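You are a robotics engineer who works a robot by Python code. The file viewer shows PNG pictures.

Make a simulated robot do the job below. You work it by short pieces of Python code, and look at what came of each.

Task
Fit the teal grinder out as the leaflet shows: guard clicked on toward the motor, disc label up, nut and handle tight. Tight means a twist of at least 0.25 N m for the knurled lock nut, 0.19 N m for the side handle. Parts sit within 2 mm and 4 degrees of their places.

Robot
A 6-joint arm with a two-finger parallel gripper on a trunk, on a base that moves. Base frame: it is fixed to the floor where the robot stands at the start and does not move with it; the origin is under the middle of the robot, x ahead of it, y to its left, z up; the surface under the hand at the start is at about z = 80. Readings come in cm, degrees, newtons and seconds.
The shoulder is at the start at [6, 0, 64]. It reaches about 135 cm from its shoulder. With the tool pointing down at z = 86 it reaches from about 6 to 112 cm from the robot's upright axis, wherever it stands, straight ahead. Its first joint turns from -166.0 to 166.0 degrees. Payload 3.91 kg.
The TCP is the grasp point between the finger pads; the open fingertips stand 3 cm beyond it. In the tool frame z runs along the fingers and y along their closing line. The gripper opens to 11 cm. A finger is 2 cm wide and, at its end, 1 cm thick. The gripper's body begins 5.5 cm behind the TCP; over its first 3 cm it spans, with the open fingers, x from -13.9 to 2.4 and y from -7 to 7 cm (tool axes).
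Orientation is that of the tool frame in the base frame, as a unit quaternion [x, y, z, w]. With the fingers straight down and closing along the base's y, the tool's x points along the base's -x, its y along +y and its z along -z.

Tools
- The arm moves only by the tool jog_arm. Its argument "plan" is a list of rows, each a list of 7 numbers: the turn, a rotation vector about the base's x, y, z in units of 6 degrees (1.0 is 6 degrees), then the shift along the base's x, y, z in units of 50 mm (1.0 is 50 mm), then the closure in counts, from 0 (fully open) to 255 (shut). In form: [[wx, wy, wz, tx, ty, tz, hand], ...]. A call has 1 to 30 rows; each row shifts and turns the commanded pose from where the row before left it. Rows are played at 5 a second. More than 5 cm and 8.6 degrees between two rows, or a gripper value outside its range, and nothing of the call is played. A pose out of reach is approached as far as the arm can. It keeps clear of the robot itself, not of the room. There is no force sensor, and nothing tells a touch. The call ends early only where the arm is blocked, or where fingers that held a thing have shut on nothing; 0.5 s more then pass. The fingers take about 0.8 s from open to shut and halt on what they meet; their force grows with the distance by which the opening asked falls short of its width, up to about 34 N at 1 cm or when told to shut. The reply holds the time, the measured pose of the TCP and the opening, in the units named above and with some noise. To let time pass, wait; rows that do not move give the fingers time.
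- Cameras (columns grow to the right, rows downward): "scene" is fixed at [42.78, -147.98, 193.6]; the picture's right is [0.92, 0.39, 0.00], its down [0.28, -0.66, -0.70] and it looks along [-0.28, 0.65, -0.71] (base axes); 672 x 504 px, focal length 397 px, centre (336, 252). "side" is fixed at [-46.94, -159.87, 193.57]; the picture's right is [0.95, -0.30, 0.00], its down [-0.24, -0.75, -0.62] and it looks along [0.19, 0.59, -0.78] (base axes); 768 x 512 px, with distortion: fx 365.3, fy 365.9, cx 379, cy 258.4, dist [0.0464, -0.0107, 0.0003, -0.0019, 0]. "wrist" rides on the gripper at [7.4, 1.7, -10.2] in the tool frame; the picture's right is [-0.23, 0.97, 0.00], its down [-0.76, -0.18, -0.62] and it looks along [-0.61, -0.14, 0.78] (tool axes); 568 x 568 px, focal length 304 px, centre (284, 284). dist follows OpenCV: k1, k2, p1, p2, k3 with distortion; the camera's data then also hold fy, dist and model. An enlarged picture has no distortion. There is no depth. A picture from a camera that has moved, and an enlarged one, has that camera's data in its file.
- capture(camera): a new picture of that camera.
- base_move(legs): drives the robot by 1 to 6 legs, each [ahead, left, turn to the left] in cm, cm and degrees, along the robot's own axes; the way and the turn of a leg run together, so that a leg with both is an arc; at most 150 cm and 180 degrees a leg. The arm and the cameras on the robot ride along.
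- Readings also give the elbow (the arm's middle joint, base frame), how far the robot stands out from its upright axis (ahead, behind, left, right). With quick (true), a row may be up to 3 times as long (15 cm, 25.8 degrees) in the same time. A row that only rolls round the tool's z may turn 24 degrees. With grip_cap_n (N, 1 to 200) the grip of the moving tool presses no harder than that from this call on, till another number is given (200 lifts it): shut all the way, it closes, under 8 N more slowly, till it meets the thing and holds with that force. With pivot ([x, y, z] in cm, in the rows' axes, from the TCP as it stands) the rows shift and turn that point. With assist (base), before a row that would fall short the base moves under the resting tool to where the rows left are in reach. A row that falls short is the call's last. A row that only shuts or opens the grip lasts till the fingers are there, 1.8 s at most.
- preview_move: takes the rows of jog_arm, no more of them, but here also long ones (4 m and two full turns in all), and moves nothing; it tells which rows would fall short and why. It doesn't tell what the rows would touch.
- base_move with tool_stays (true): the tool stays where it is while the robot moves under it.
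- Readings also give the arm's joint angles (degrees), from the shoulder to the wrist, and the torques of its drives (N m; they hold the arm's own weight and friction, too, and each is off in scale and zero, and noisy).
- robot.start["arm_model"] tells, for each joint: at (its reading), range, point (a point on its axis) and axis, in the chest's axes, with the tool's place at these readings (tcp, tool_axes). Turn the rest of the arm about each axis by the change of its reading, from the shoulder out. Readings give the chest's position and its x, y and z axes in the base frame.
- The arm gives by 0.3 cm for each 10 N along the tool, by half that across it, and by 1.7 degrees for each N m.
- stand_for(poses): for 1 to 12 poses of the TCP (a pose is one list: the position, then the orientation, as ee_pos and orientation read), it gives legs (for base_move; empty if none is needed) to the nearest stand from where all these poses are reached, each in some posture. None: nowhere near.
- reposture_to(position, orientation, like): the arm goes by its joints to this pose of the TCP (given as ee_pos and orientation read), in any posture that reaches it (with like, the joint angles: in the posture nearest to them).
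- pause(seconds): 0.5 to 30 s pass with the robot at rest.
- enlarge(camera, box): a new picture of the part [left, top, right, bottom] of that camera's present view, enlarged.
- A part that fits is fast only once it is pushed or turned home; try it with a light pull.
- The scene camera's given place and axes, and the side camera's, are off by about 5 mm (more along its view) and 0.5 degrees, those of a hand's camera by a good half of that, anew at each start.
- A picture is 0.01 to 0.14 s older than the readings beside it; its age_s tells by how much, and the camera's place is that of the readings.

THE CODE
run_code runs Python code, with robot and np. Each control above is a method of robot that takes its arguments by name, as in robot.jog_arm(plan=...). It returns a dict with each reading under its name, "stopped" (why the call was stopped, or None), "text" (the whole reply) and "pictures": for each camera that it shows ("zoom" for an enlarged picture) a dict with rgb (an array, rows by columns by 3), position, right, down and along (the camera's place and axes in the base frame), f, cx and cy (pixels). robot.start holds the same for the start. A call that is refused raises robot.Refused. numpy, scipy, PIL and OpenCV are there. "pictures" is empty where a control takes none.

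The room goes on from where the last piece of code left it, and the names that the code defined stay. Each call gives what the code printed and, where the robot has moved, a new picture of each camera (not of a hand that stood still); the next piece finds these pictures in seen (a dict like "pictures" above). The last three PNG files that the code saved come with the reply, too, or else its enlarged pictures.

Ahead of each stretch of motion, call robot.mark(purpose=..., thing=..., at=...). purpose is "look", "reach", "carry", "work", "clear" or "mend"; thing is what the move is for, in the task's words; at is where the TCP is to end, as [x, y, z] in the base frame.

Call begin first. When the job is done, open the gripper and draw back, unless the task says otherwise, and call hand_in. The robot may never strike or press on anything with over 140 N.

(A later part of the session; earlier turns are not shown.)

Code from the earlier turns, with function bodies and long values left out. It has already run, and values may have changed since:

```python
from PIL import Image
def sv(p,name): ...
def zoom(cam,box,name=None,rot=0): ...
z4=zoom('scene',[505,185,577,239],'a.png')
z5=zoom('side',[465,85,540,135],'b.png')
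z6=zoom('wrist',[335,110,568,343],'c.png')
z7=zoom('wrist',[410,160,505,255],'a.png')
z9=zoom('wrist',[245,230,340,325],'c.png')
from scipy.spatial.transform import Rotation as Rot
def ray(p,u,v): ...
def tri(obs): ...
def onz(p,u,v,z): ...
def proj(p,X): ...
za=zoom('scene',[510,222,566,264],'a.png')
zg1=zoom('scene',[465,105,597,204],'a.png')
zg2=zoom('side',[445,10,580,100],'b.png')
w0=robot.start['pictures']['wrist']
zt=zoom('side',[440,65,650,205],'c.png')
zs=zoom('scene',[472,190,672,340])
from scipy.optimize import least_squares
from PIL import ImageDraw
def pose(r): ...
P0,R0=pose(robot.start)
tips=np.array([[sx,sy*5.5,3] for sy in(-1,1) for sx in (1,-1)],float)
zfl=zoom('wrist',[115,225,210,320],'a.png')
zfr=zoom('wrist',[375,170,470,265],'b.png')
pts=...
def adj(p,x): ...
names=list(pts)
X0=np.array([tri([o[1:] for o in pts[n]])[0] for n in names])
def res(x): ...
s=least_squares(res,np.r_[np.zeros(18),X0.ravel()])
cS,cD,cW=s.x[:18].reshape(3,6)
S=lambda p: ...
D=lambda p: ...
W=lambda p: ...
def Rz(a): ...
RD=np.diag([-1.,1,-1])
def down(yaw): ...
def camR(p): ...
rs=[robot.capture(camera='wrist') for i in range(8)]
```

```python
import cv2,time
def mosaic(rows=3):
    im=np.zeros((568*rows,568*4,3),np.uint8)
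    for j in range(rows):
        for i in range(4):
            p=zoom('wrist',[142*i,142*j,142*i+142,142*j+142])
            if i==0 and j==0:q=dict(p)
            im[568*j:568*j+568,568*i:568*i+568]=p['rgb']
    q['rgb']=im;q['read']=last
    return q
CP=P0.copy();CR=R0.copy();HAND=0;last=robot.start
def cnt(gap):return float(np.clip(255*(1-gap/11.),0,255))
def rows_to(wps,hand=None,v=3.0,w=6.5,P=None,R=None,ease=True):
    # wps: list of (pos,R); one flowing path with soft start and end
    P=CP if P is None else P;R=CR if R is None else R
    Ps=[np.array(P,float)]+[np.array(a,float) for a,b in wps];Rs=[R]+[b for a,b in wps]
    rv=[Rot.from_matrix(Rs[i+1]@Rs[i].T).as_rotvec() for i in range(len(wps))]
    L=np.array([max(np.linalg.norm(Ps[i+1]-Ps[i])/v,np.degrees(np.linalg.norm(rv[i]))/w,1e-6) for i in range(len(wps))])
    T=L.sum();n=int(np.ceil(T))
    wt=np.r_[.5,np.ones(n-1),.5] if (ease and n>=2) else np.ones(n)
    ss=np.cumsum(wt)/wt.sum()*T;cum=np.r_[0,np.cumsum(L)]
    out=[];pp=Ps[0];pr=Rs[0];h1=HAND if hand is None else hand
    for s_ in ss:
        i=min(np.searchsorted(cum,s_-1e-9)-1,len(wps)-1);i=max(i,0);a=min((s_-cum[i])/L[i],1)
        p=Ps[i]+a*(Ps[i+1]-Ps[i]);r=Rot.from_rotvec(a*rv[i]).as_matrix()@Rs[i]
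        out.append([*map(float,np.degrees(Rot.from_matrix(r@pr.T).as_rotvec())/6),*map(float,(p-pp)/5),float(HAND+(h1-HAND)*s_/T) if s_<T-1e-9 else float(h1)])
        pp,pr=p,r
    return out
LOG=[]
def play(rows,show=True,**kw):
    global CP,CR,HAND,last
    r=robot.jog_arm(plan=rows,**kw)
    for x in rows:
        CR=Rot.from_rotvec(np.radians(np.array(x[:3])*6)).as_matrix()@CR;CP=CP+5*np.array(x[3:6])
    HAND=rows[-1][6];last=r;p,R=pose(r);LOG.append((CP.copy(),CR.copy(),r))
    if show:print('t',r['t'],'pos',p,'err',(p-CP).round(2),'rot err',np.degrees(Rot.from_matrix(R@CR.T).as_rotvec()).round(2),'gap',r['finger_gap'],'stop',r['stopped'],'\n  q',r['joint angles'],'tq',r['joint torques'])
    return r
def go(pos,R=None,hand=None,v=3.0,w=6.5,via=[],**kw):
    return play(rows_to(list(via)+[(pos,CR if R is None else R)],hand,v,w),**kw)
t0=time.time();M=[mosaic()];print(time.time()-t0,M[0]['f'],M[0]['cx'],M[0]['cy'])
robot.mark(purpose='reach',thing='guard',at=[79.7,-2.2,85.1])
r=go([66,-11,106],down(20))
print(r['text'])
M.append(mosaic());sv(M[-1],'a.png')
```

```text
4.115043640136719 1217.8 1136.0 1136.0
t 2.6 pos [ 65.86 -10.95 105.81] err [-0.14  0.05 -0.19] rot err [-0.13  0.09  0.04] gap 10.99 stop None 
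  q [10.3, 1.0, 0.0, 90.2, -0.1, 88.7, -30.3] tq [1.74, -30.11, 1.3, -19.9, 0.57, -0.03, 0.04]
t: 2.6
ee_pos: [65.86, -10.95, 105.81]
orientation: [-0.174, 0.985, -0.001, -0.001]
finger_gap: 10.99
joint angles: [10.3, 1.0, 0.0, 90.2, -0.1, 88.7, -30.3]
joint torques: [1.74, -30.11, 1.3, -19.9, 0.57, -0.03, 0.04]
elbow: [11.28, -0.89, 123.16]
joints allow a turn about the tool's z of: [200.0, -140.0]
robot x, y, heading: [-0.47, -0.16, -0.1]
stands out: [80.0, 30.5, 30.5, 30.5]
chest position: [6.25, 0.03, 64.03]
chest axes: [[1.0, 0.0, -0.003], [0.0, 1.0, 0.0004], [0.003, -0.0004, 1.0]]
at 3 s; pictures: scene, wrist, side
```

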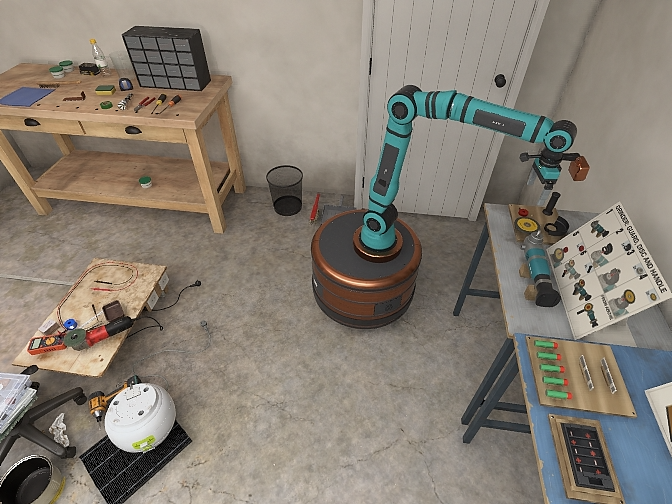

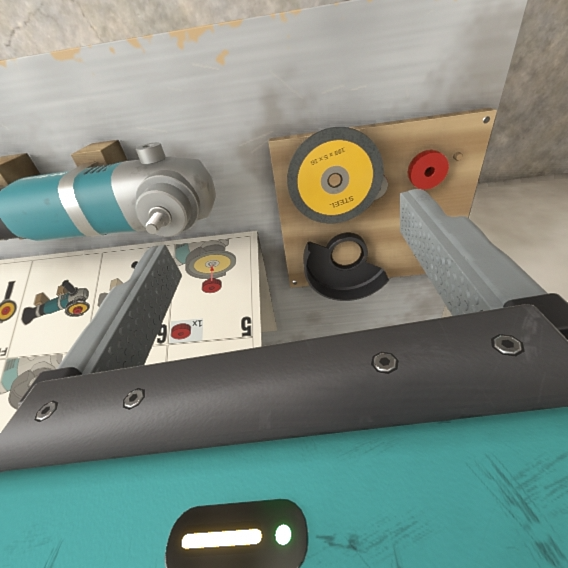

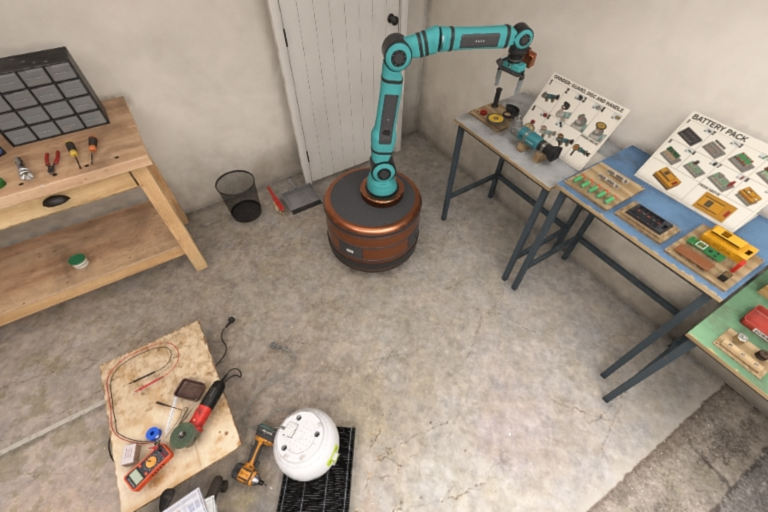

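View /workdir/runs/start0/a.png

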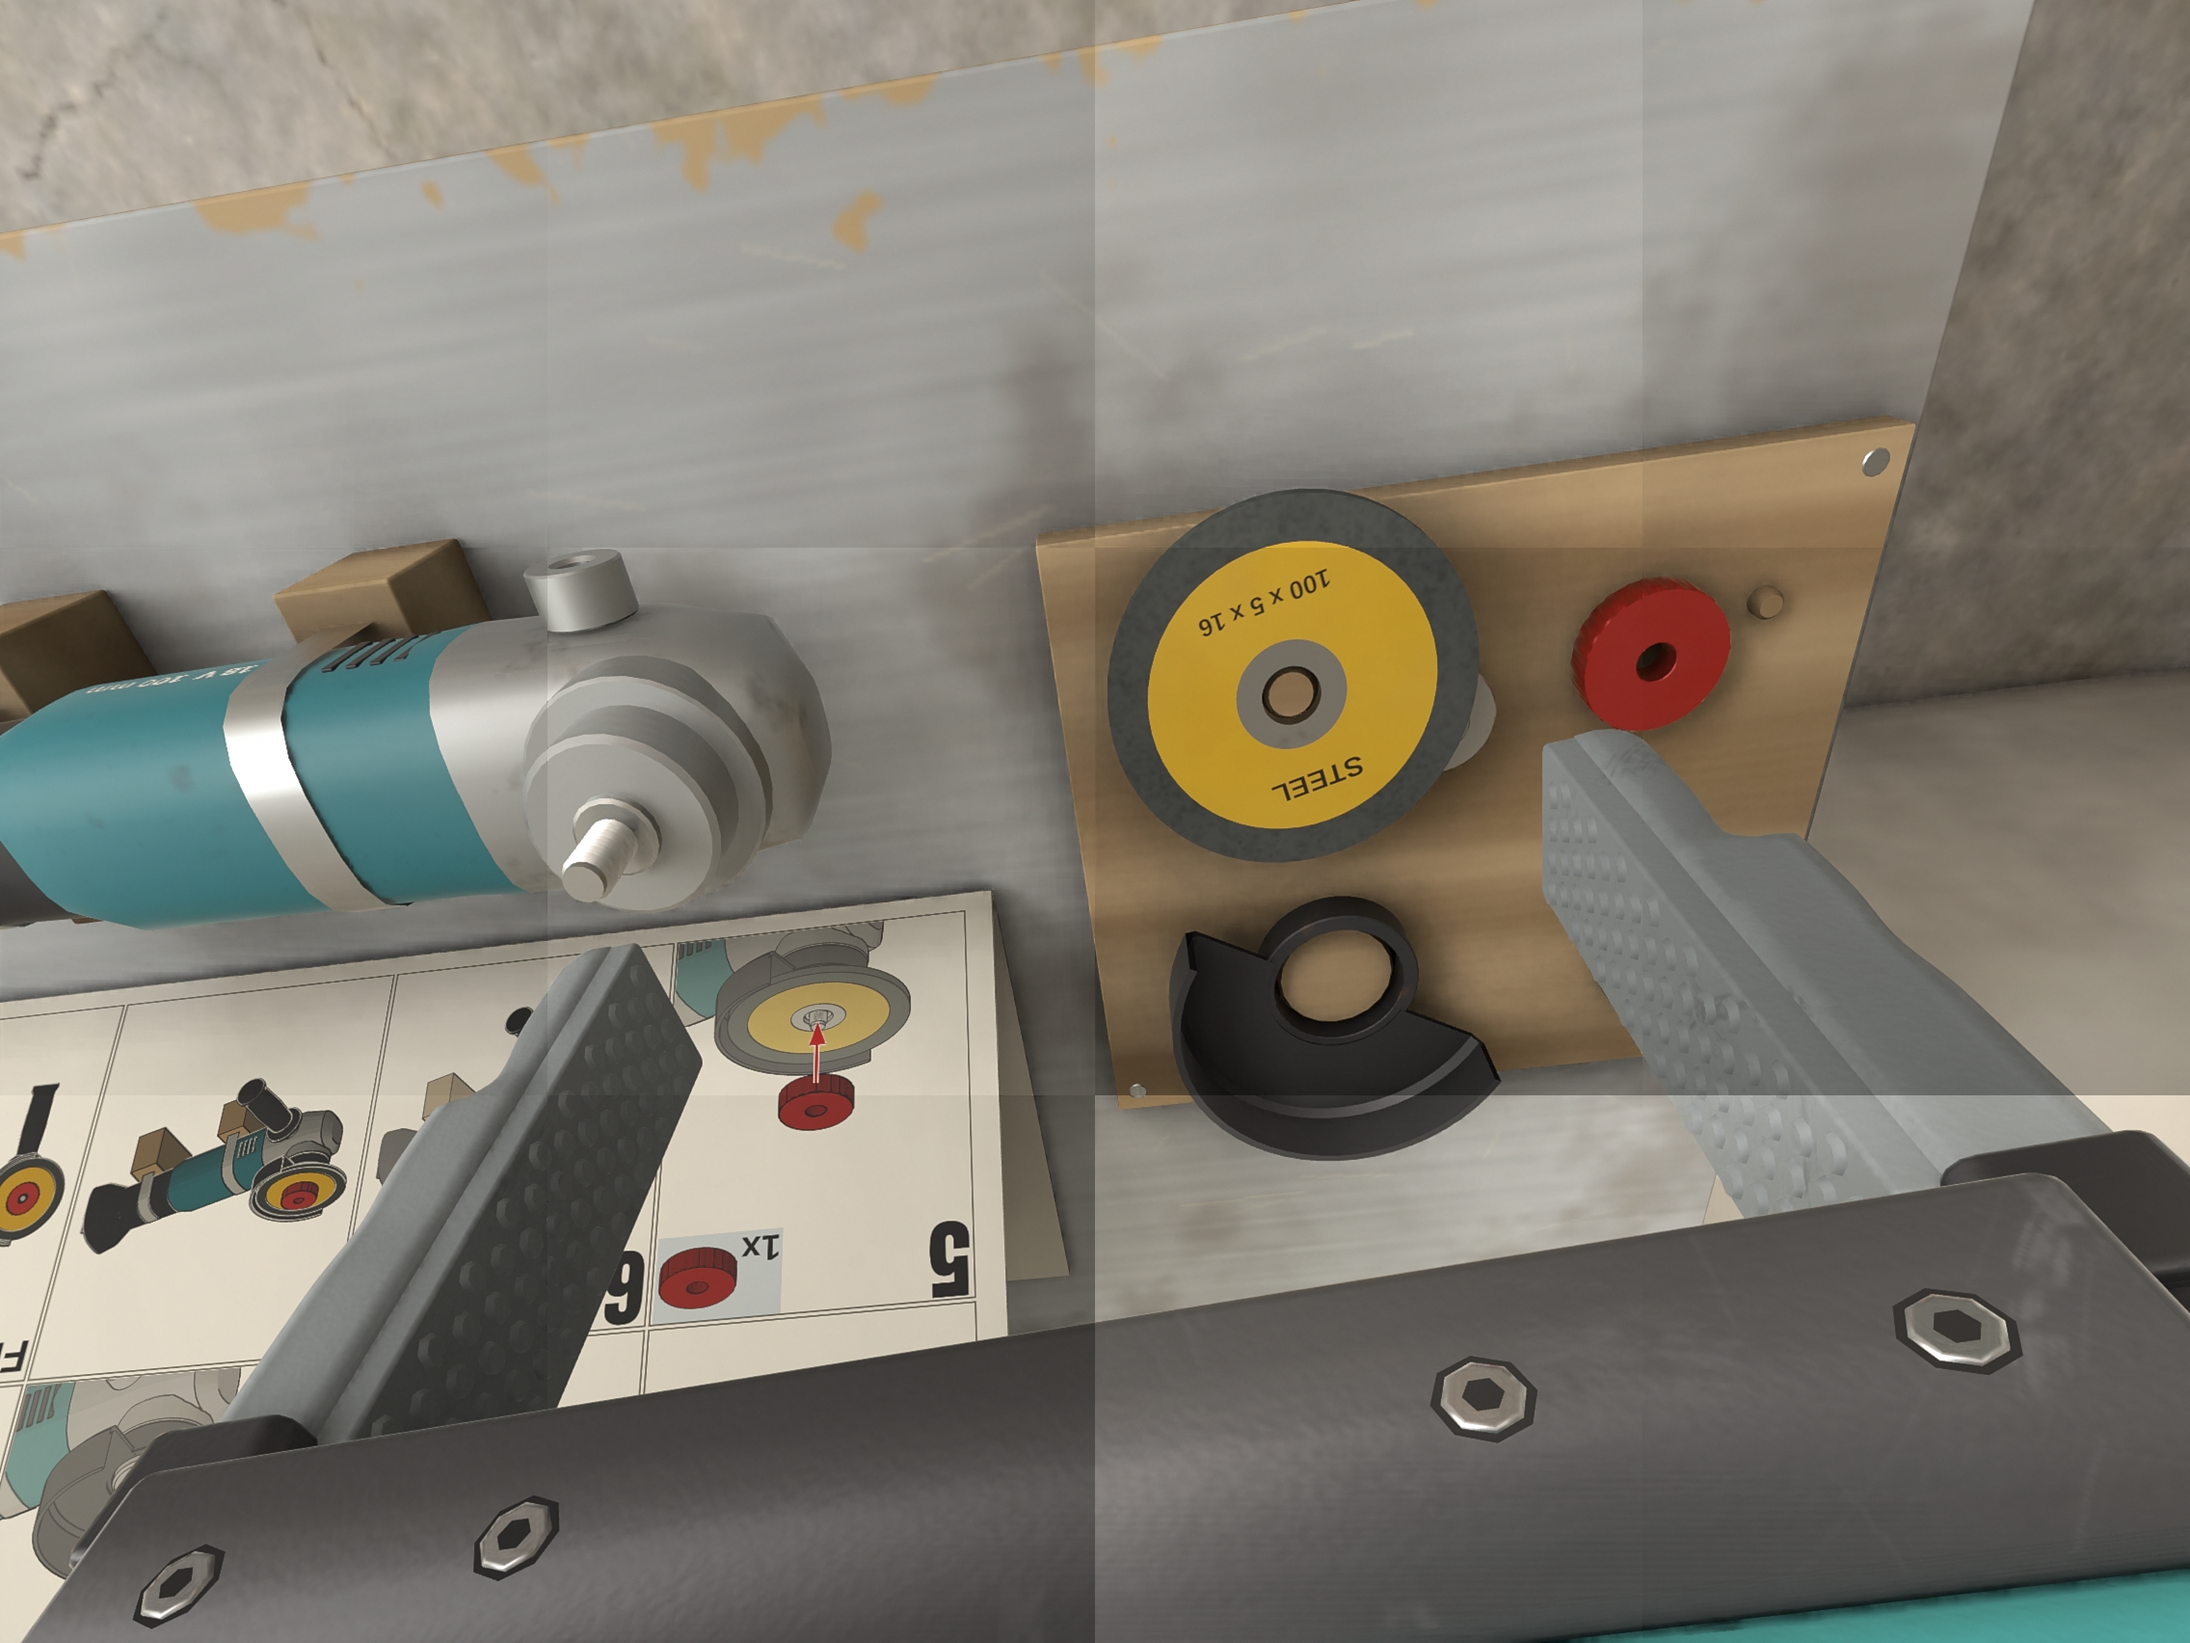

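```python
r=go([76.5,-4.2,99],down(44),hand=cnt(10.2))
M.append(mosaic());sv(M[-1],'m.png')
```

```text
t 4.3 pos [76.06 -4.17 98.89] err [-0.44  0.03 -0.11] rot err [-0.06 -0.15 -0.06] gap 10.3 stop None 
  q [3.3, 10.1, 0.0, 86.7, 0.0, 82.8, -47.4] tq [0.86, -40.83, 2.23, -20.17, 0.54, 0.0, -0.06]
at 4 s; pictures: scene, wrist, side
```

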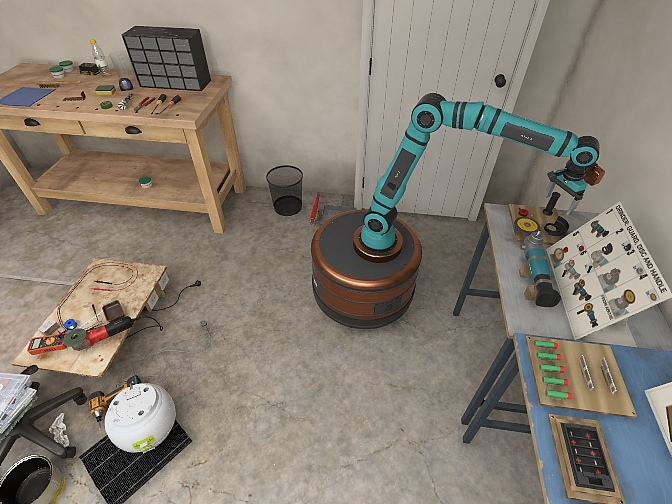

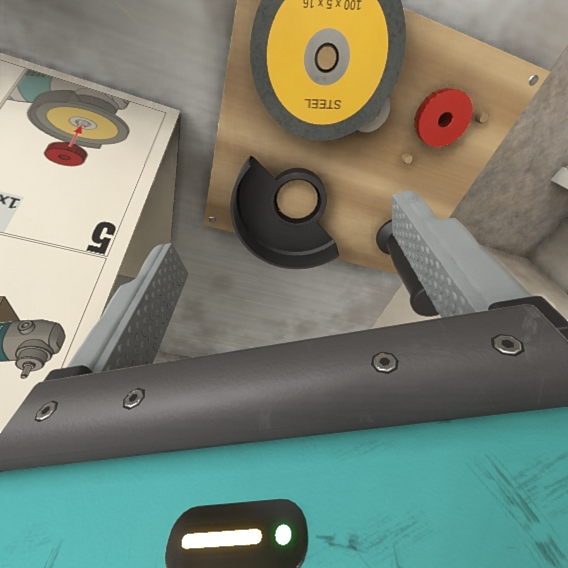

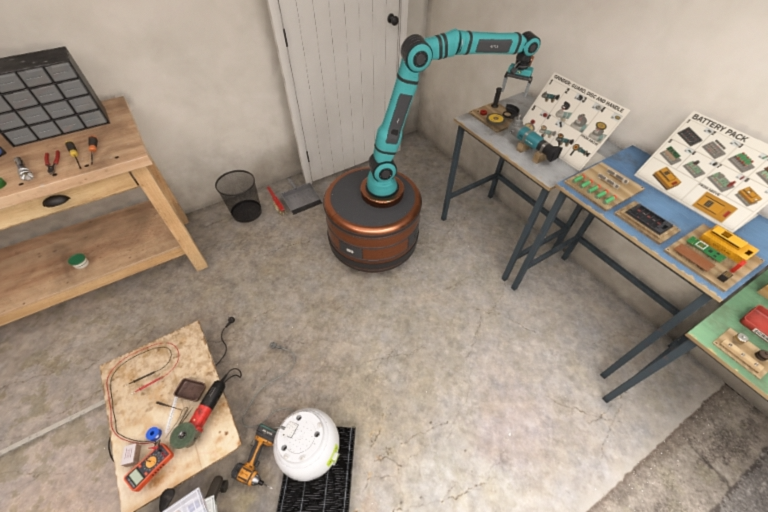

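View /workdir/runs/start0/m.png

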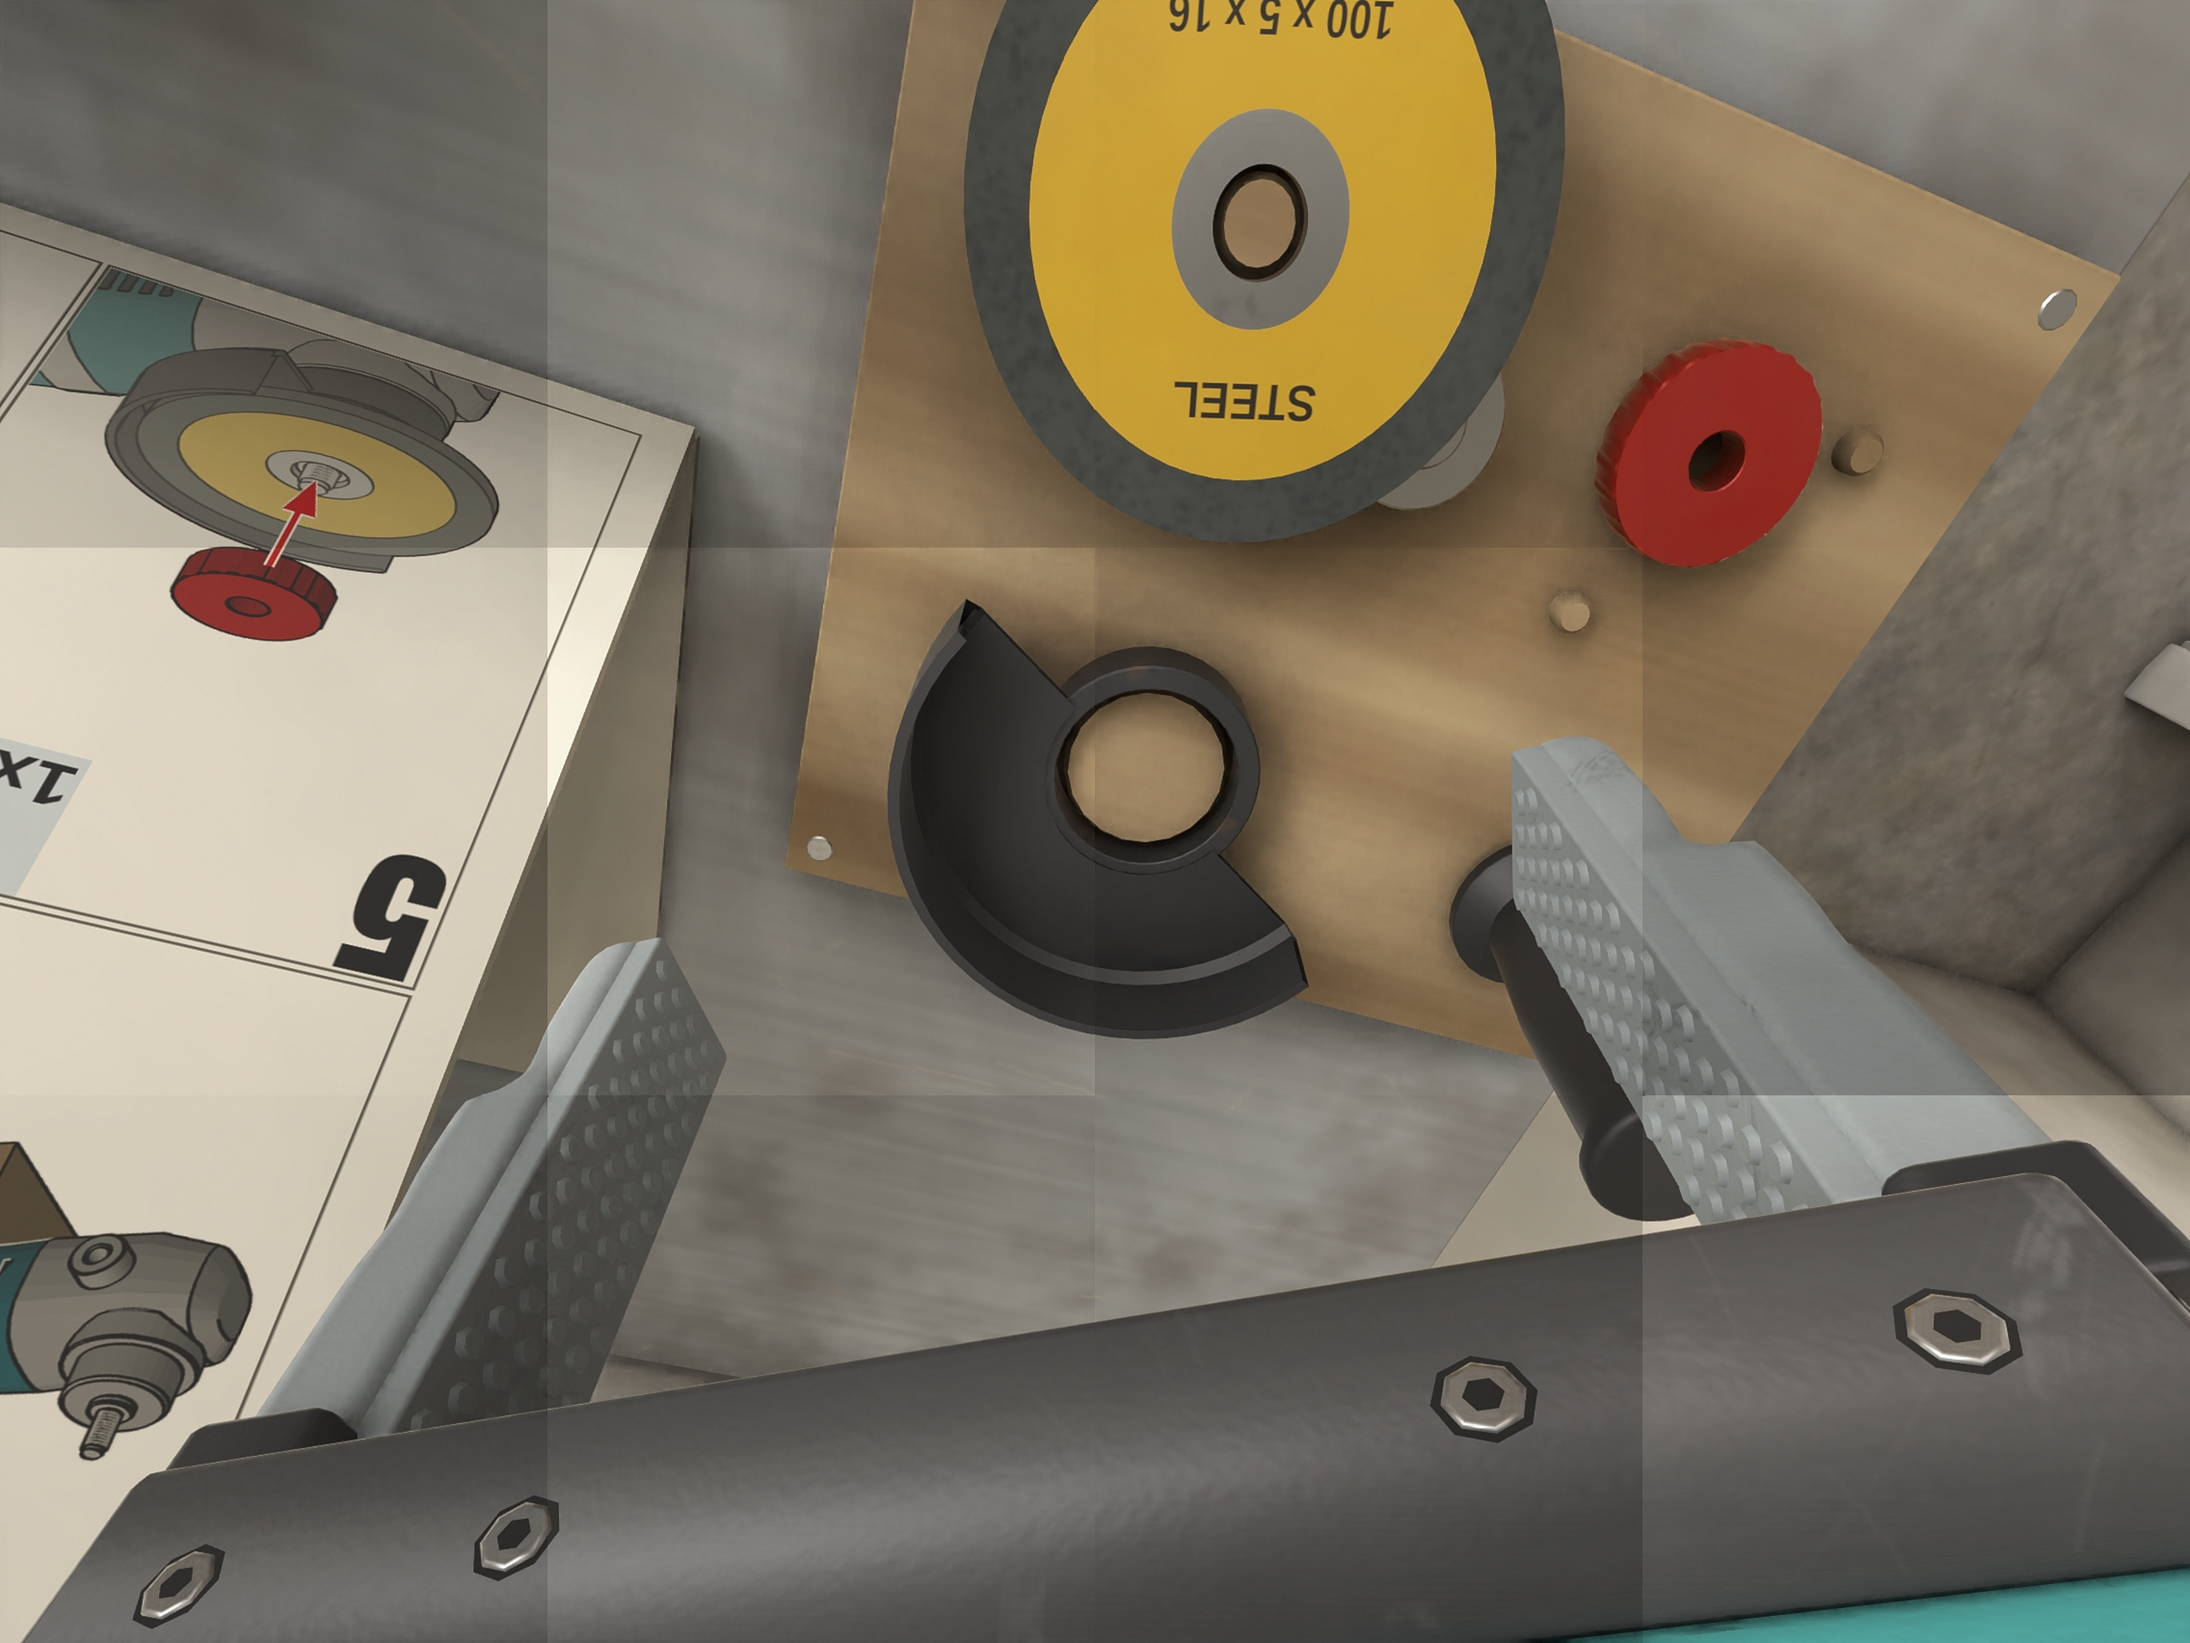

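```python
from scipy.ndimage import map_coordinates,gaussian_filter
for m in M:
    p,R=pose(m['read']);print(R.T@(m['position']-p),Rot.from_matrix(R.T@camR(m)).as_rotvec())
TC=np.mean([pose(m['read'])[1].T@(m['position']-pose(m['read'])[0]) for m in M],0)
RC=Rot.from_matrix([pose(m['read'])[1].T@camR(m) for m in M]).mean().as_matrix()
print(TC,RC)
def toolpose(m):
    R=Rot.from_matrix(camR(m)).as_matrix()@RC.T
    return np.array(m['position'])-R@TC,R
def cam(m,he=None,dn=None):
    he=HE if he is None else he;dn=m.get('dn',np.zeros(6)) if dn is None else dn
    p,R=toolpose(m);R=Rot.from_rotvec(dn[3:]).as_matrix()@R;p=p+dn[:3]
    Rw=R@Rot.from_rotvec(he[3:6]).as_matrix()@RC
    q=dict(m);q['position']=p+R@(TC+he[:3]);q['right'],q['down'],q['along']=Rw.T;q['tool']=(p,R)
    return q
HE=np.zeros(6)
def circ(c,r,n=72,a0=0,a1=360,B=np.eye(3)):
    a=np.radians(np.linspace(a0,a1,n,endpoint=(a1-a0<360)))
    return np.array(c)+r*(np.outer(np.cos(a),B[:,0])+np.outer(np.sin(a),B[:,1]))
def rect(p,z,x0,x1,y0,y1,s=40,O=np.zeros(3),B=np.eye(3)):
    xs=x0+(np.arange(int((x1-x0)*s))+.5)/s;ys=y1-(np.arange(int((y1-y0)*s))+.5)/s
    X,Y=np.meshgrid(xs,ys);uv=proj(p,O+np.c_[X.ravel(),Y.ravel(),np.full(X.size,z)]@B.T)-.5
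    return cv2.remap(p['rgb'],uv[:,0].reshape(X.shape).astype('f4'),uv[:,1].reshape(X.shape).astype('f4'),cv2.INTER_LINEAR)
def over(p,curves,name=None,pts=None,box=None,sc=1,gam=1):
    im=Image.fromarray((255*(p['rgb']/255.)**gam).astype('u1'))
    if box is None:box=(0,0,*im.size)
    box=[int(b) for b in box];im=im.crop(box);im=im.resize((int(im.size[0]*sc),int(im.size[1]*sc)),Image.BICUBIC);d=ImageDraw.Draw(im)
    for c in curves:
        for u,v in (proj(p,c)-box[:2])*sc:d.rectangle([u-1,v-1,u,v],fill=(0,255,0))
    if pts is not None:
        for u,v in (np.array(pts)-box[:2])*sc:d.rectangle([u-1,v-1,u,v],fill=(255,0,255))
    if name:im.save(name)
    return im
ims=[rect(cam(m),82.8,58,86,-14,14,25) for m in M]
Image.fromarray(np.hstack(ims)).save('a.png')
```

```text
[  7.55012136   1.79012136 -10.05135976] [-0.47828329 -0.6039376   1.72367017]
[  7.46279664   1.85517854 -10.31575876] [-0.47667008 -0.60409622  1.72246048]
[  7.23365037   1.6645554  -10.1723821 ] [-0.47828299 -0.60500545  1.72245226]
[  7.41552279   1.76995177 -10.17983354] [[-0.22717783 -0.76127283 -0.60733345]
 [ 0.9738524  -0.17674533 -0.14273256]
 [ 0.00131507 -0.62387881  0.78151999]]
at 4 s; pictures: none, as the robot has not moved
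```

```python
for m in M:
    p,R=toolpose(m);print(p.round(3),m['read']['ee_pos'],Rot.from_matrix(R@RD.T).as_euler('zyx',degrees=True).round(3),m['position'],m['read']['pictures']['wrist']['position'])
print(seen['wrist']['position'],robot.capture(camera='wrist')['pictures']['wrist']['position'])
```

```text
[ 53.705 -18.745 111.931] [53.84, -18.77, 112.06] [-0.032  0.108  0.161] [ 46.31 -17.   122.13] [ 46.31 -17.   122.13]
Traceback (most recent call last):
  File "code14", line 2, in <module>
    p,R=toolpose(m);print(p.round(3),m['read']['ee_pos'],Rot.from_matrix(R@RD.T).as_euler('zyx',degrees=True).round(3),m['position'],m['read']['pictures']['wrist']['position'])
                                                                                                                                     ~~~~~~~~~~~~~~~~~~~~~^^^^^^^^^
KeyError: 'wrist'
at 4 s; pictures: none, as the robot has not moved
```

View /workdir/runs/start0/a.png

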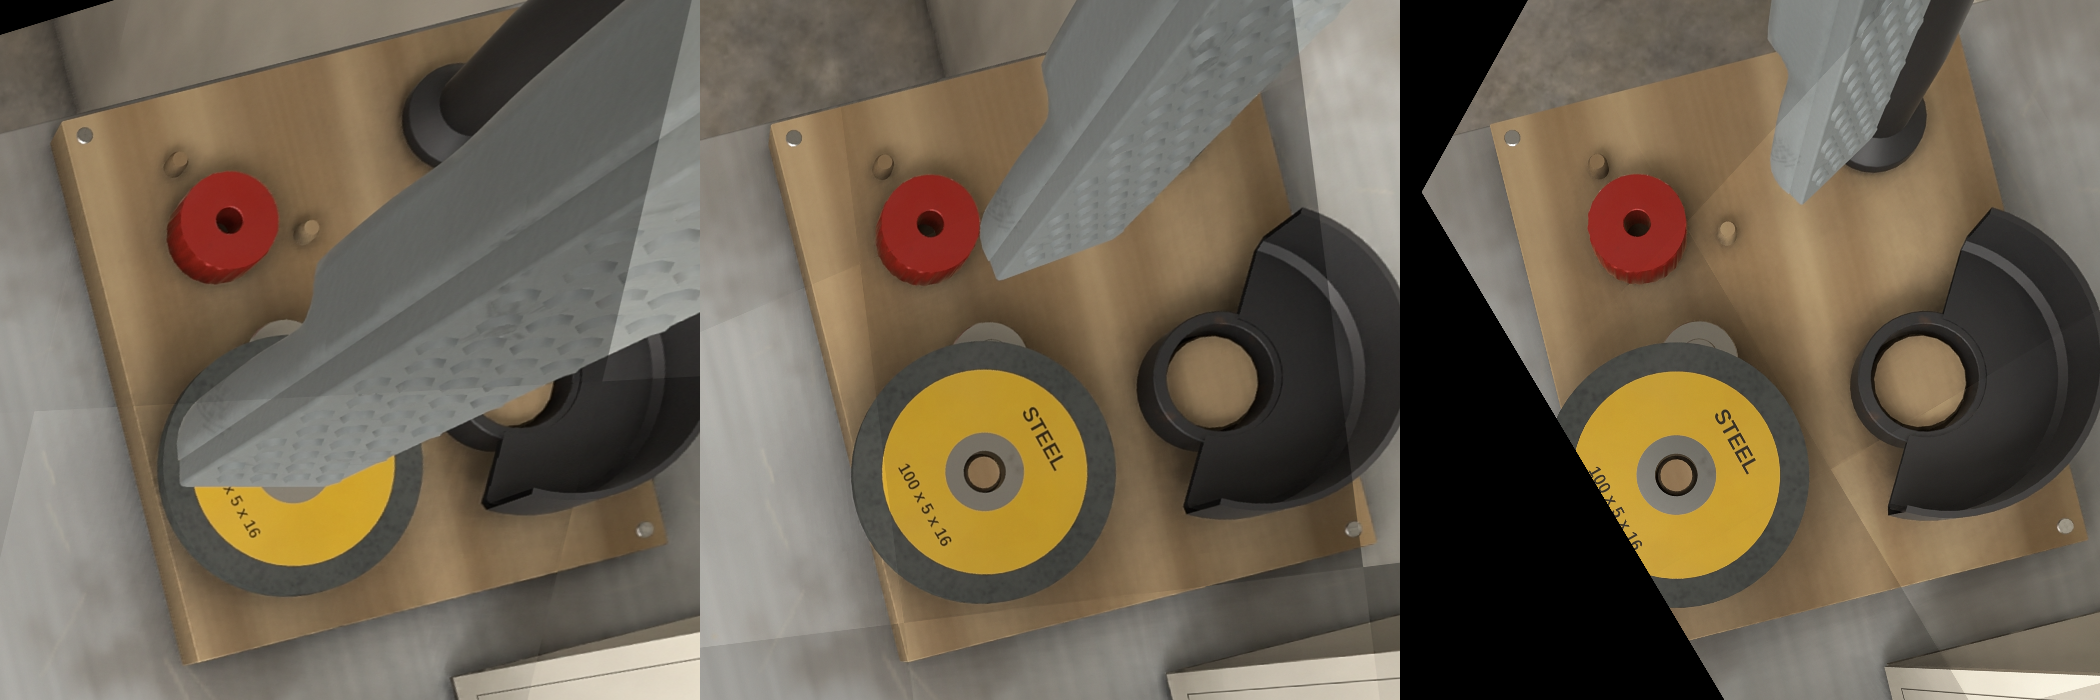

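```python
for m in M:
    p,R=toolpose(m);print(p.round(3),m['read']['ee_pos'],Rot.from_matrix(R@RD.T).as_euler('zyx',degrees=True).round(3),m['position'])
print(seen['wrist']['position'],robot.capture(camera='wrist')['pictures']['wrist']['position'])
am=robot.start['arm_model']
def fk(q,r):
    T=np.eye(4)
    for i in range(7):
        ax=np.array(am['axis'][i])
        if not ax.any():continue
        Rm=Rot.from_rotvec(ax/np.linalg.norm(ax)*np.radians(q[i]-am['at'][i])).as_matrix();pt=np.array(am['point'][i])
        A=np.eye(4);A[:3,:3]=Rm;A[:3,3]=pt-Rm@pt;T=T@A
    C=np.array(r['chest axes']).T
    return np.array(r['chest position'])+C@(T[:3,:3]@am['tcp']+T[:3,3]),C@T[:3,:3]@np.array(am['tool_axes']).T
for m in M:print(fk(m['read']['joint angles'],m['read'])[0])
print([l[0] for l in LOG])
```

```text
[ 53.705 -18.745 111.931] [53.84, -18.77, 112.06] [-0.032  0.108  0.161] [ 46.31 -17.   122.13]
[ 65.78  -10.892 105.941] [65.86, -10.95, 105.81] [20.055  0.128 -0.18 ] [ 58.23 -11.74 116.14]
[76.27  -4.115 98.889] [76.06, -4.17, 98.89] [43.956 -0.189 -0.044] [ 69.67  -7.98 109.05]
[ 69.67  -7.98 109.05] [ 69.67  -7.98 109.05]
[ 53.52767912 -18.54267175 112.16319441]
[ 65.6497875  -10.77763344 106.22674153]
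[76.00913753 -3.84634297 99.07606034]
[array([ 66., -11., 106.]), array([76.5, -4.2, 99. ])]
at 4 s; pictures: none, as the robot has not moved
```

```python
TC=np.array([7.41,1.735,-10.19])
def edges(p,X,k=6,thr=4,sig=1.0,pol=0):
    uv=proj(p,X);t=np.gradient(uv,axis=0);n=np.c_[t[:,1],-t[:,0]];n/=np.linalg.norm(n,axis=1)[:,None]
    s=np.arange(-k-2,k+2.01,.25);out=[];H,Wd=p['rgb'].shape[:2]
    for a,b in zip(uv,n):
        if not(k+4<a[0]<Wd-k-4 and k+4<a[1]<H-k-4):continue
        if Wd>2000 and(min(a[0]%568,-a[0]%568)<k+3 or min(a[1]%568,-a[1]%568)<k+3):continue
        x0,y0=int(a[0])-k-4,int(a[1])-k-4;sub=p['rgb'][y0:y0+2*k+9,x0:x0+2*k+9].astype(float);pr=0
        for o in(-1.5,0,1.5):
            q=a+np.outer(s,b)+o*np.array([-b[1],b[0]])-.5-[x0,y0]
            pr=pr+np.stack([map_coordinates(sub[...,c],[q[:,1],q[:,0]],order=1,mode='nearest') for c in range(3)],1)/3
        gv=gaussian_filter(pr,(sig*4,0),order=(1,0))*4;g=np.linalg.norm(gv,axis=1)
        if pol:g=g*(np.sign(gv.sum(1))==pol)
        g[:8]=0;g[-8:]=0;i=g.argmax()
        if g[i]>thr and 8<i<len(s)-9:out.append(a+s[i]*b)
    return np.array(out).reshape(-1,2)
def back(p,uv,z,O=np.zeros(3),B=np.eye(3)):
    uv=np.atleast_2d(uv);d=np.c_[(uv[:,0]-p['cx'])/p['f'],(uv[:,1]-p['cy'])/p['f'],np.ones(len(uv))]@camR(p).T@B
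    o=B.T@(np.array(p['position'])-O);return o+d*((z-o[2])/d[:,2])[:,None]
def fitc(p,c,r,k=(12,5,3),a0=0,a1=360,fixr=False,n=90,thr=4,pol=0):
    c=np.array(c,float)
    for kk in k:
        e=edges(p,circ(c,r,n,a0,a1),kk,thr,pol=pol);X=back(p,e,c[2]);sc=p['f']/np.linalg.norm(c-p['position'])
        s=least_squares(lambda x:(np.linalg.norm(X[:,:2]-x[:2],axis=1)-(r if fixr else x[2]))*sc,[c[0],c[1],r],loss='cauchy',f_scale=.7)
        c[:2]=s.x[:2];r=r if fixr else s.x[2]
    ok=abs(s.fun)<1.5
    return c,r,e[ok]
def r2w(i,u,v,z):  # point picked in the rectified strip -> world at height z
    X=np.array([58+(u-700*i)/25,14-v/25,82.8]);o=cam(M[i])['position'];return o+(X-o)*(z-o[2])/(82.8-o[2])
C={}
def addc(name,i,c,r,**kw):
    c,r,e=fitc(cam(M[i]),c,r,**kw);C.setdefault(name,{'x':np.r_[c,r],'obs':{}})['obs'][i]=e;print(name,i,c.round(2),round(r,3),len(e))
for i,(u,v) in enumerate([(85,135),(794,138),(1512,137)]):addc('screw1',i,r2w(i,u,v,82),.33,k=(5,3))
for i,(u,v) in enumerate([(646,529),(1354,529),(2065,526)]):addc('screw2',i,r2w(i,u,v,82),.33,k=(4,3))
for i,(u,v) in enumerate([(229,220),(930,223),(1637,223)]):addc('nuthole',i,r2w(i,u,v,83.2),.53,k=(5,3))
addc('label',0,r2w(0,294,466,84.6),3.85,a0=200,a1=350)
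addc('label',1,r2w(1,985,472,84.6),3.85);addc('label',2,r2w(2,1676,475,84.6),3.85)
addc('hub',1,r2w(1,985,472,84.6),1.5);addc('hub',2,r2w(2,1676,475,84.6),1.5)
addc('gpeg',1,r2w(1,1212,381,82.8),1.83,a0=-40,a1=110,k=(5,3));addc('gpeg',2,r2w(2,1920,381,82.8),1.83,k=(5,3))
# SIFT on rectified views
sift=cv2.SIFT_create(contrastThreshold=0.012)
def fmask(m):
    g=m['read']['finger_gap']/2;q=cam(m);p,R=q['tool'];mk=np.full(m['rgb'].shape[:2],255,np.uint8)
    for sy in(-1,1):
        V=np.array([[x,sy*y,z] for x in(-1.4,1.4) for y in(g-.3,g+2) for z in(3.4,-5)])
        cv2.fillConvexPoly(mk,cv2.convexHull(proj(q,p+V@R.T).astype('i4')),0)
    cv2.fillConvexPoly(mk,np.array([[0,1520],[2272,1160],[2272,1704],[0,1704]]),0)
    for t in(568,1136,1704):mk[:,t-6:t+6]=0;mk[t-6:t+6]=0
    return mk
def feats(m,z,ext,s,O=np.zeros(3),B=np.eye(3)):
    q=cam(m);im=cv2.cvtColor(rect(q,z,*ext,s,O,B),cv2.COLOR_RGB2GRAY);q2=dict(q);q2['rgb']=fmask(m)
    mk=cv2.erode(rect(q2,z,*ext,s,O,B),np.ones((9,9)));kp,de=sift.detectAndCompute(im,(mk>250).astype('u1'))
    if not kp:return np.zeros((0,2)),np.zeros((0,2)),None
    xy=np.array([k.pt for k in kp])+.25;X=np.c_[ext[0]+xy[:,0]/s,ext[3]-xy[:,1]/s,np.full(len(xy),z)]
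    return X[:,:2],proj(q,O+X@B.T),de
LO=np.array([77.65,-12.84,80.92]);e1=np.array([.2487,-.9686,0]);e2=np.array([92.53,-8.78,106.44])-LO;e2-=e1*(e1@e2);e2/=np.linalg.norm(e2);LB=np.c_[e1,e2,np.cross(e1,e2)]
planes=[(81.8,(45,90,-50,15),35,np.zeros(3),np.eye(3),4),(0,(0,42,0,25),40,LO,LB,1.2),(0,(20,140,-120,120),8,np.zeros(3),np.eye(3),4)]
def match(i,j):
    out=[]
    for z,ext,s,O,B,tol in planes:
        a=feats(M[i],z,ext,s,O,B);b=feats(M[j],z,ext,s,O,B);n0=len(out)
        if len(a[0])<2 or len(b[0])<2:continue
        for m1,m2 in cv2.BFMatcher().knnMatch(a[2],b[2],k=2):
            if m1.distance<.7*m2.distance and np.linalg.norm(a[0][m1.queryIdx]-b[0][m1.trainIdx])<tol:out.append(np.r_[a[1][m1.queryIdx],b[1][m1.trainIdx]])
        print(i,j,len(out)-n0,end='; ')
    return np.array(out).reshape(-1,4)
MT={(i,j):match(i,j) for i,j in((0,1),(1,2),(0,2))}
def epi(a,b,mt):
    da=np.c_[(mt[:,:2]-[a['cx'],a['cy']])/a['f'],np.ones(len(mt))]@camR(a).T;db=np.c_[(mt[:,2:]-[b['cx'],b['cy']])/b['f'],np.ones(len(mt))]@camR(b).T
    t=b['position']-a['position'];la=np.cross(t,db)@camR(a);lb=np.cross(t,da)@camR(b)
    return np.sum(np.cross(t,da)*db,1)/np.sqrt((la[:,:2]**2).sum(1)+(lb[:,:2]**2).sum(1))*a['f']
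def BA(sp=.02,sr=.04):
    global HE
    cn=[n for n in C if len(C[n]['obs'])>1];N=len(M)
    def f(x):
        he=x[:6];dn=x[6:6+6*N].reshape(N,6);cx=x[6+6*N:].reshape(-1,4);cs=[cam(m,he,d) for m,d in zip(M,dn)];r=[]
        for n,c in zip(cn,cx):
            for i,e in C[n]['obs'].items():
                X=back(cs[i],e,c[2]);r.append((np.linalg.norm(X[:,:2]-c[:2],axis=1)-c[3])*cs[i]['f']/np.linalg.norm(c[:3]-cs[i]['position'])/1.5)
        for(i,j),mt in MT.items():
            e=epi(cs[i],cs[j],mt)/.7;r.append(np.sign(e)*np.sqrt(np.log1p(e**2)))
        r+=[he[:3]/.3,he[3:]/np.radians(.3),dn[:,:3].ravel()/sp,dn[:,3:].ravel()/np.radians(sr)]
        return np.concatenate(r)
    x0=np.r_[HE,np.concatenate([m.get('dn',np.zeros(6)) for m in M]),np.concatenate([C[n]['x'] for n in cn])]
    s=least_squares(f,x0,x_scale='jac');sd=np.sqrt(np.diag(np.linalg.inv(s.jac.T@s.jac)));HE=s.x[:6]
    print('\ncost',s.cost,len(s.fun),'HE',HE[:3].round(3),np.degrees(HE[3:]).round(3),'sd',sd[:3].round(3),np.degrees(sd[3:6]).round(3))
    for m,d in zip(M,s.x[6:6+6*N].reshape(N,6)):m['dn']=d;print(d[:3].round(3),np.degrees(d[3:]).round(3))
    for n,c in zip(cn,s.x[6+6*N:].reshape(-1,4)):C[n]['x']=c;print(n,c.round(3))
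    print({k:round(float(np.median(abs(epi(cam(M[k[0]]),cam(M[k[1]]),mt)))),2) for k,mt in MT.items() if len(mt)})
BA()
```

```text
screw1 0 [61.72  9.14 82.  ] 0.313 90
screw1 1 [61.85  8.99 82.  ] 0.322 90
screw1 2 [62.28  8.99 82.  ] 0.333 70
screw2 0 [84.56 -6.99 82.  ] 0.32 78
screw2 1 [84.69 -7.11 82.  ] 0.255 44
screw2 2 [85.09 -7.02 82.  ] 0.304 74
nuthole 0 [66.96  4.95 83.2 ] 0.521 90
nuthole 1 [67.1   4.84 83.2 ] 0.527 60
nuthole 2 [67.51  4.86 83.2 ] 0.53 90
label 0 [68.66 -5.15 84.6 ] 3.872 90
label 1 [68.79 -5.25 84.6 ] 3.877 82
label 2 [69.1  -5.21 84.6 ] 3.861 66
hub 1 [68.78 -5.25 84.6 ] 1.486 90
hub 2 [69.1  -5.21 84.6 ] 1.482 90
gpeg 1 [78.47 -1.29 82.8 ] 1.838 90
gpeg 2 [78.8  -1.25 82.8 ] 1.821 84
0 1 99; 0 1 62; 0 1 34; 1 2 143; 1 2 98; 1 2 3; 0 2 27; 0 2 53; 0 2 0; 
cost 343.69368404633246 1821 HE [-0.387 -0.152 -0.018] [-0.335 -0.207 -0.24 ] sd [0.139 0.138 0.3  ] [0.105 0.072 0.232]
[-0.02  -0.006  0.012] [-0.076  0.014  0.013]
[ 0.035  0.012 -0.033] [ 0.115 -0.018 -0.05 ]
[-0.015 -0.007  0.022] [-0.042  0.015  0.042]
screw1 [62.352  9.662 81.563  0.331]
screw2 [85.748 -6.6   81.439  0.315]
nuthole [67.725  5.465 82.719  0.541]
label [69.404 -4.857 84.242  3.932]
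hub [69.403 -4.857 84.242  1.508]
gpeg [79.267 -0.761 82.384  1.856]
{(0, 1): 0.16, (1, 2): 0.2, (0, 2): 0.36}
at 4 s; pictures: none, as the robot has not moved
```

```python
def tcam(p,he=None):
    he=HE if he is None else he;q=dict(p);q['position']=TC+he[:3];q['right'],q['down'],q['along']=(Rot.from_rotvec(he[3:6]).as_matrix()@RC).T;return q
ob=[(zfl,301,115,1,-1),(zfl,403,301,-1,-1),(zfr,151,138,1,1),(zfr,150,368,-1,1)]
def fr(he,w,L):return np.concatenate([proj(tcam(p,he),[sx*w,sy*5.5,L])[0]-[u,v] for p,u,v,sx,sy in ob])
for rot in(np.zeros(3),HE[3:]):
    s=least_squares(lambda x:fr(np.r_[x[:3],rot],x[3],3),[0,0,0,1]);print(s.x.round(3),s.fun.round(1))
s=least_squares(lambda x:fr(x[:6],x[6],3),[0,0,0,0,0,0,1]);print(s.x[:3].round(3),np.degrees(s.x[3:6]),s.x[6],s.fun.round(1))
BA(.08,.12)
zoom('scene',[520,160,600,220],'a.png');zoom('side',[490,55,555,98],'b.png');
```

```text
[-0.333  0.077  0.542  0.957] [-0.8 -3.2 -0.6 -3.8  0.7  3.   0.5  3.3]
[-0.274 -0.04   0.546  0.959] [-0.9 -4.1 -0.8 -4.   1.5  3.7 -0.1  3.6]
[-0.374 -0.079  0.482] [-0.61871852  0.23134937 -0.0243393 ] 0.9561858264006887 [-0. -0.  0.  0. -0.  0.  0. -0.]

cost 329.18794739643255 1821 HE [-0.145  0.013 -0.002] [-0.206 -0.159  0.043] sd [0.186 0.236 0.3  ] [0.16  0.136 0.265]
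[-0.019 -0.003  0.031] [-0.106  0.019 -0.02 ]
[ 0.048 -0.009 -0.052] [ 0.148 -0.037 -0.042]
[-0.029  0.012  0.021] [-0.023  0.041  0.054]
screw1 [62.177  9.556 81.6    0.33 ]
screw2 [85.462 -6.763 81.448  0.313]
nuthole [67.512  5.349 82.759  0.539]
label [69.136 -4.947 84.301  3.918]
hub [69.134 -4.946 84.306  1.502]
gpeg [78.987 -0.914 82.446  1.85 ]
{(0, 1): 0.17, (1, 2): 0.2, (0, 2): 0.36}
at 4 s; pictures: a.png, b.png
```

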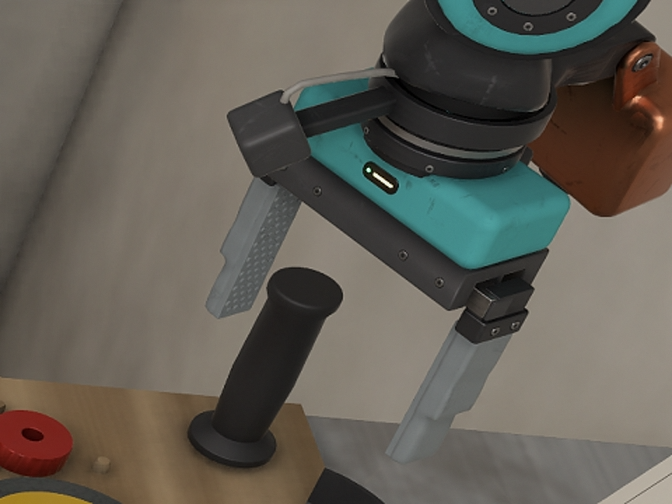

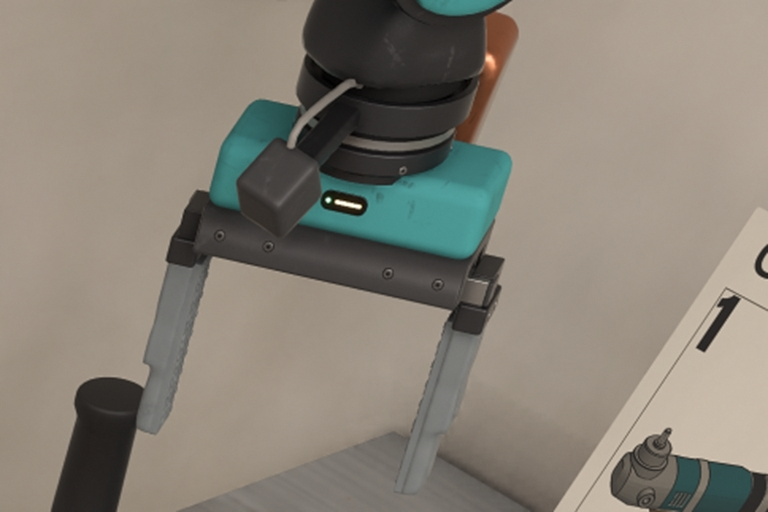

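```python
bs=[]
for u,v in np.array([(177,1601),(519,1553),(1498,1408),(1977,1338)])*2272/2212:
    u,v=int(u),int(v);g=cv2.GaussianBlur(cv2.cvtColor(M[1]['rgb'][v-40:v+40,u-40:u+40],cv2.COLOR_RGB2GRAY),(0,0),.8)
    n,l,st,ce=cv2.connectedComponentsWithStats((g<g[40,40]+20).astype('u1'));bs.append(ce[l[40,40]]+[u-40+.5,v-40+.5]);print(bs[-1],st[l[40,40]])
bs=np.array(bs)
EX=np.array([.956,3,2.3,-6.5,2.7,5.2])
KR={'label':3.9,'hub':1.5}
def BA(sp=.06,sr=.1):
    global HE,EX
    cn=[n for n in C if len(C[n]['obs'])>1];N=len(M)
    def f(x):
        he=x[:6];ex=x[6:12];dn=x[12:12+6*N].reshape(N,6);cx=x[12+6*N:].reshape(-1,4);cs=[cam(m,he,d) for m,d in zip(M,dn)];r=[]
        for n,c in zip(cn,cx):
            for i,e in C[n]['obs'].items():
                X=back(cs[i],e,c[2]);r.append((np.linalg.norm(X[:,:2]-c[:2],axis=1)-c[3])*cs[i]['f']/np.linalg.norm(c[:3]-cs[i]['position'])/1.5)
            if n in KR:r.append([(c[3]-KR[n])/.01])
        r.append([(cx[0,2]-cx[1,2])/.015])
        for(i,j),mt in MT.items():
            if len(mt):e=epi(cs[i],cs[j],mt)/.5;r.append(np.sign(e)*np.sqrt(np.log1p(e**2)))
        r.append(fr(he,ex[0],ex[1])/1.5);r.append([(ex[1]-3)/.15])
        r.append((proj(tcam(M[1],he),[[ex[2],y,ex[3]] for y in(-ex[5],-ex[4],ex[4],ex[5])])-bs).ravel()/1.)
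        r+=[he[:3]/.25,he[3:]/np.radians(.3),dn[:,:3].ravel()/sp,dn[:,3:].ravel()/np.radians(sr)]
        return np.concatenate(r)
    x0=np.r_[HE,EX,np.concatenate([m.get('dn',np.zeros(6)) for m in M]),np.concatenate([C[n]['x'] for n in cn])]
    s=least_squares(f,x0,x_scale='jac');sd=np.sqrt(np.diag(np.linalg.inv(s.jac.T@s.jac)));HE=s.x[:6];EX=s.x[6:12]
    print('\ncost',s.cost,len(s.fun),'HE',HE[:3].round(3),np.degrees(HE[3:]).round(3),'sd',sd[:3].round(3),np.degrees(sd[3:6]).round(3),'EX',EX.round(3))
    print(fr(HE,*EX[:2]).round(1),(proj(tcam(M[1]),[[EX[2],y,EX[3]] for y in(-EX[5],-EX[4],EX[4],EX[5])])-bs).ravel().round(1))
    for m,d in zip(M,s.x[12:12+6*N].reshape(N,6)):m['dn']=d;print(d[:3].round(3),np.degrees(d[3:]).round(3))
    for n,c in zip(cn,s.x[12+6*N:].reshape(-1,4)):C[n]['x']=c;print(n,c.round(3))
    print({k:round(float(np.median(abs(epi(cam(M[k[0]]),cam(M[k[1]]),mt)))),2) for k,mt in MT.items() if len(mt)})
BA()
K=2272/2212
c0,c1,c2=[cam(m) for m in M]
def z2m(z,u,v):return (u-z['cx'])/z['f']*M[0]['f']+1136,(v-z['cy'])/z['f']*M[0]['f']+1136
print('spindle',tri([(c0,*z2m(z9,336,436)),(c1,589*K,892*K)]))
print('wall ends',tri([(c1,1515*K,1091*K),(c2,1321*K,996*K)]),tri([(c1,1201*K,977*K),(c2,969*K,638*K)]))
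print('wall bottom',tri([(c1,1199*K,941*K),(c2,976*K,604*K)]))
print('tray',tri([(c1,1933*K,429*K),(c2,2141*K,280*K)]),tri([(c1,1131*K,1119*K),(c2,794*K,876*K)]))
print('leaf',tri([(c1,1001*K,900*K),(c2,701*K,431*K)]))
ims=[(255*(rect(c,83.0,74,86,-8,6,55)/255)**.6).astype('u1') for c in(c1,c2)]
Image.fromarray(np.hstack(ims)).save('a.png')
```

```text
[ 182.54026846 1641.66610738] [ 25  22  33  31 596]
[ 533.20160116 1591.16084425] [ 24  20  33  32 687]
[1539.01124145 1446.29472141] [  20   24   42   33 1023]
[2030.6963141  1375.49038462] [  16   24   49   34 1248]

cost 393.18979870284363 1841 HE [-0.281  0.016  0.406] [-0.327 -0.22   0.131] sd [0.026 0.021 0.129] [0.052 0.107 0.06 ] EX [ 0.959  2.854  2.331 -6.407  2.492  4.541]
[-0.4  0.4  0.8 -0.5 -0.2  0.  -0.   0.2] [ 0.1 -0.4 -0.2 -0.2 -0.1  0.2  0.2  0.3]
[-0.033  0.04  -0.031] [-0.104 -0.033  0.042]
[ 0.046  0.003 -0.037] [ 0.071 -0.047 -0.035]
[-0.013 -0.043  0.068] [-0.106  0.004  0.047]
screw1 [62.332  9.602 81.322  0.329]
screw2 [85.432 -6.721 81.312  0.314]
nuthole [67.645  5.39  82.491  0.538]
label [69.248 -4.879 84.021  3.906]
hub [69.246 -4.879 84.025  1.498]
gpeg [79.068 -0.877 82.191  1.843]
{(0, 1): 0.17, (1, 2): 0.2, (0, 2): 0.33}
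spindle (array([ 71.05, -20.43,  94.55]), [0.02, 0.02])
wall ends (array([80.72,  4.65, 85.  ]), [0.02, 0.02]) (array([77.57, -6.32, 84.94]), [0.03, 0.03])
wall bottom (array([77.51, -6.33, 82.95]), [0.03, 0.03])
tray (array([61.4 , 10.12, 81.3 ]), [0.01, 0.01]) (array([86.5 , -7.25, 81.09]), [0.0, 0.0])
leaf (array([ 78.05, -12.71,  80.63]), [0.0, 0.0])
at 4 s; pictures: a.png
```

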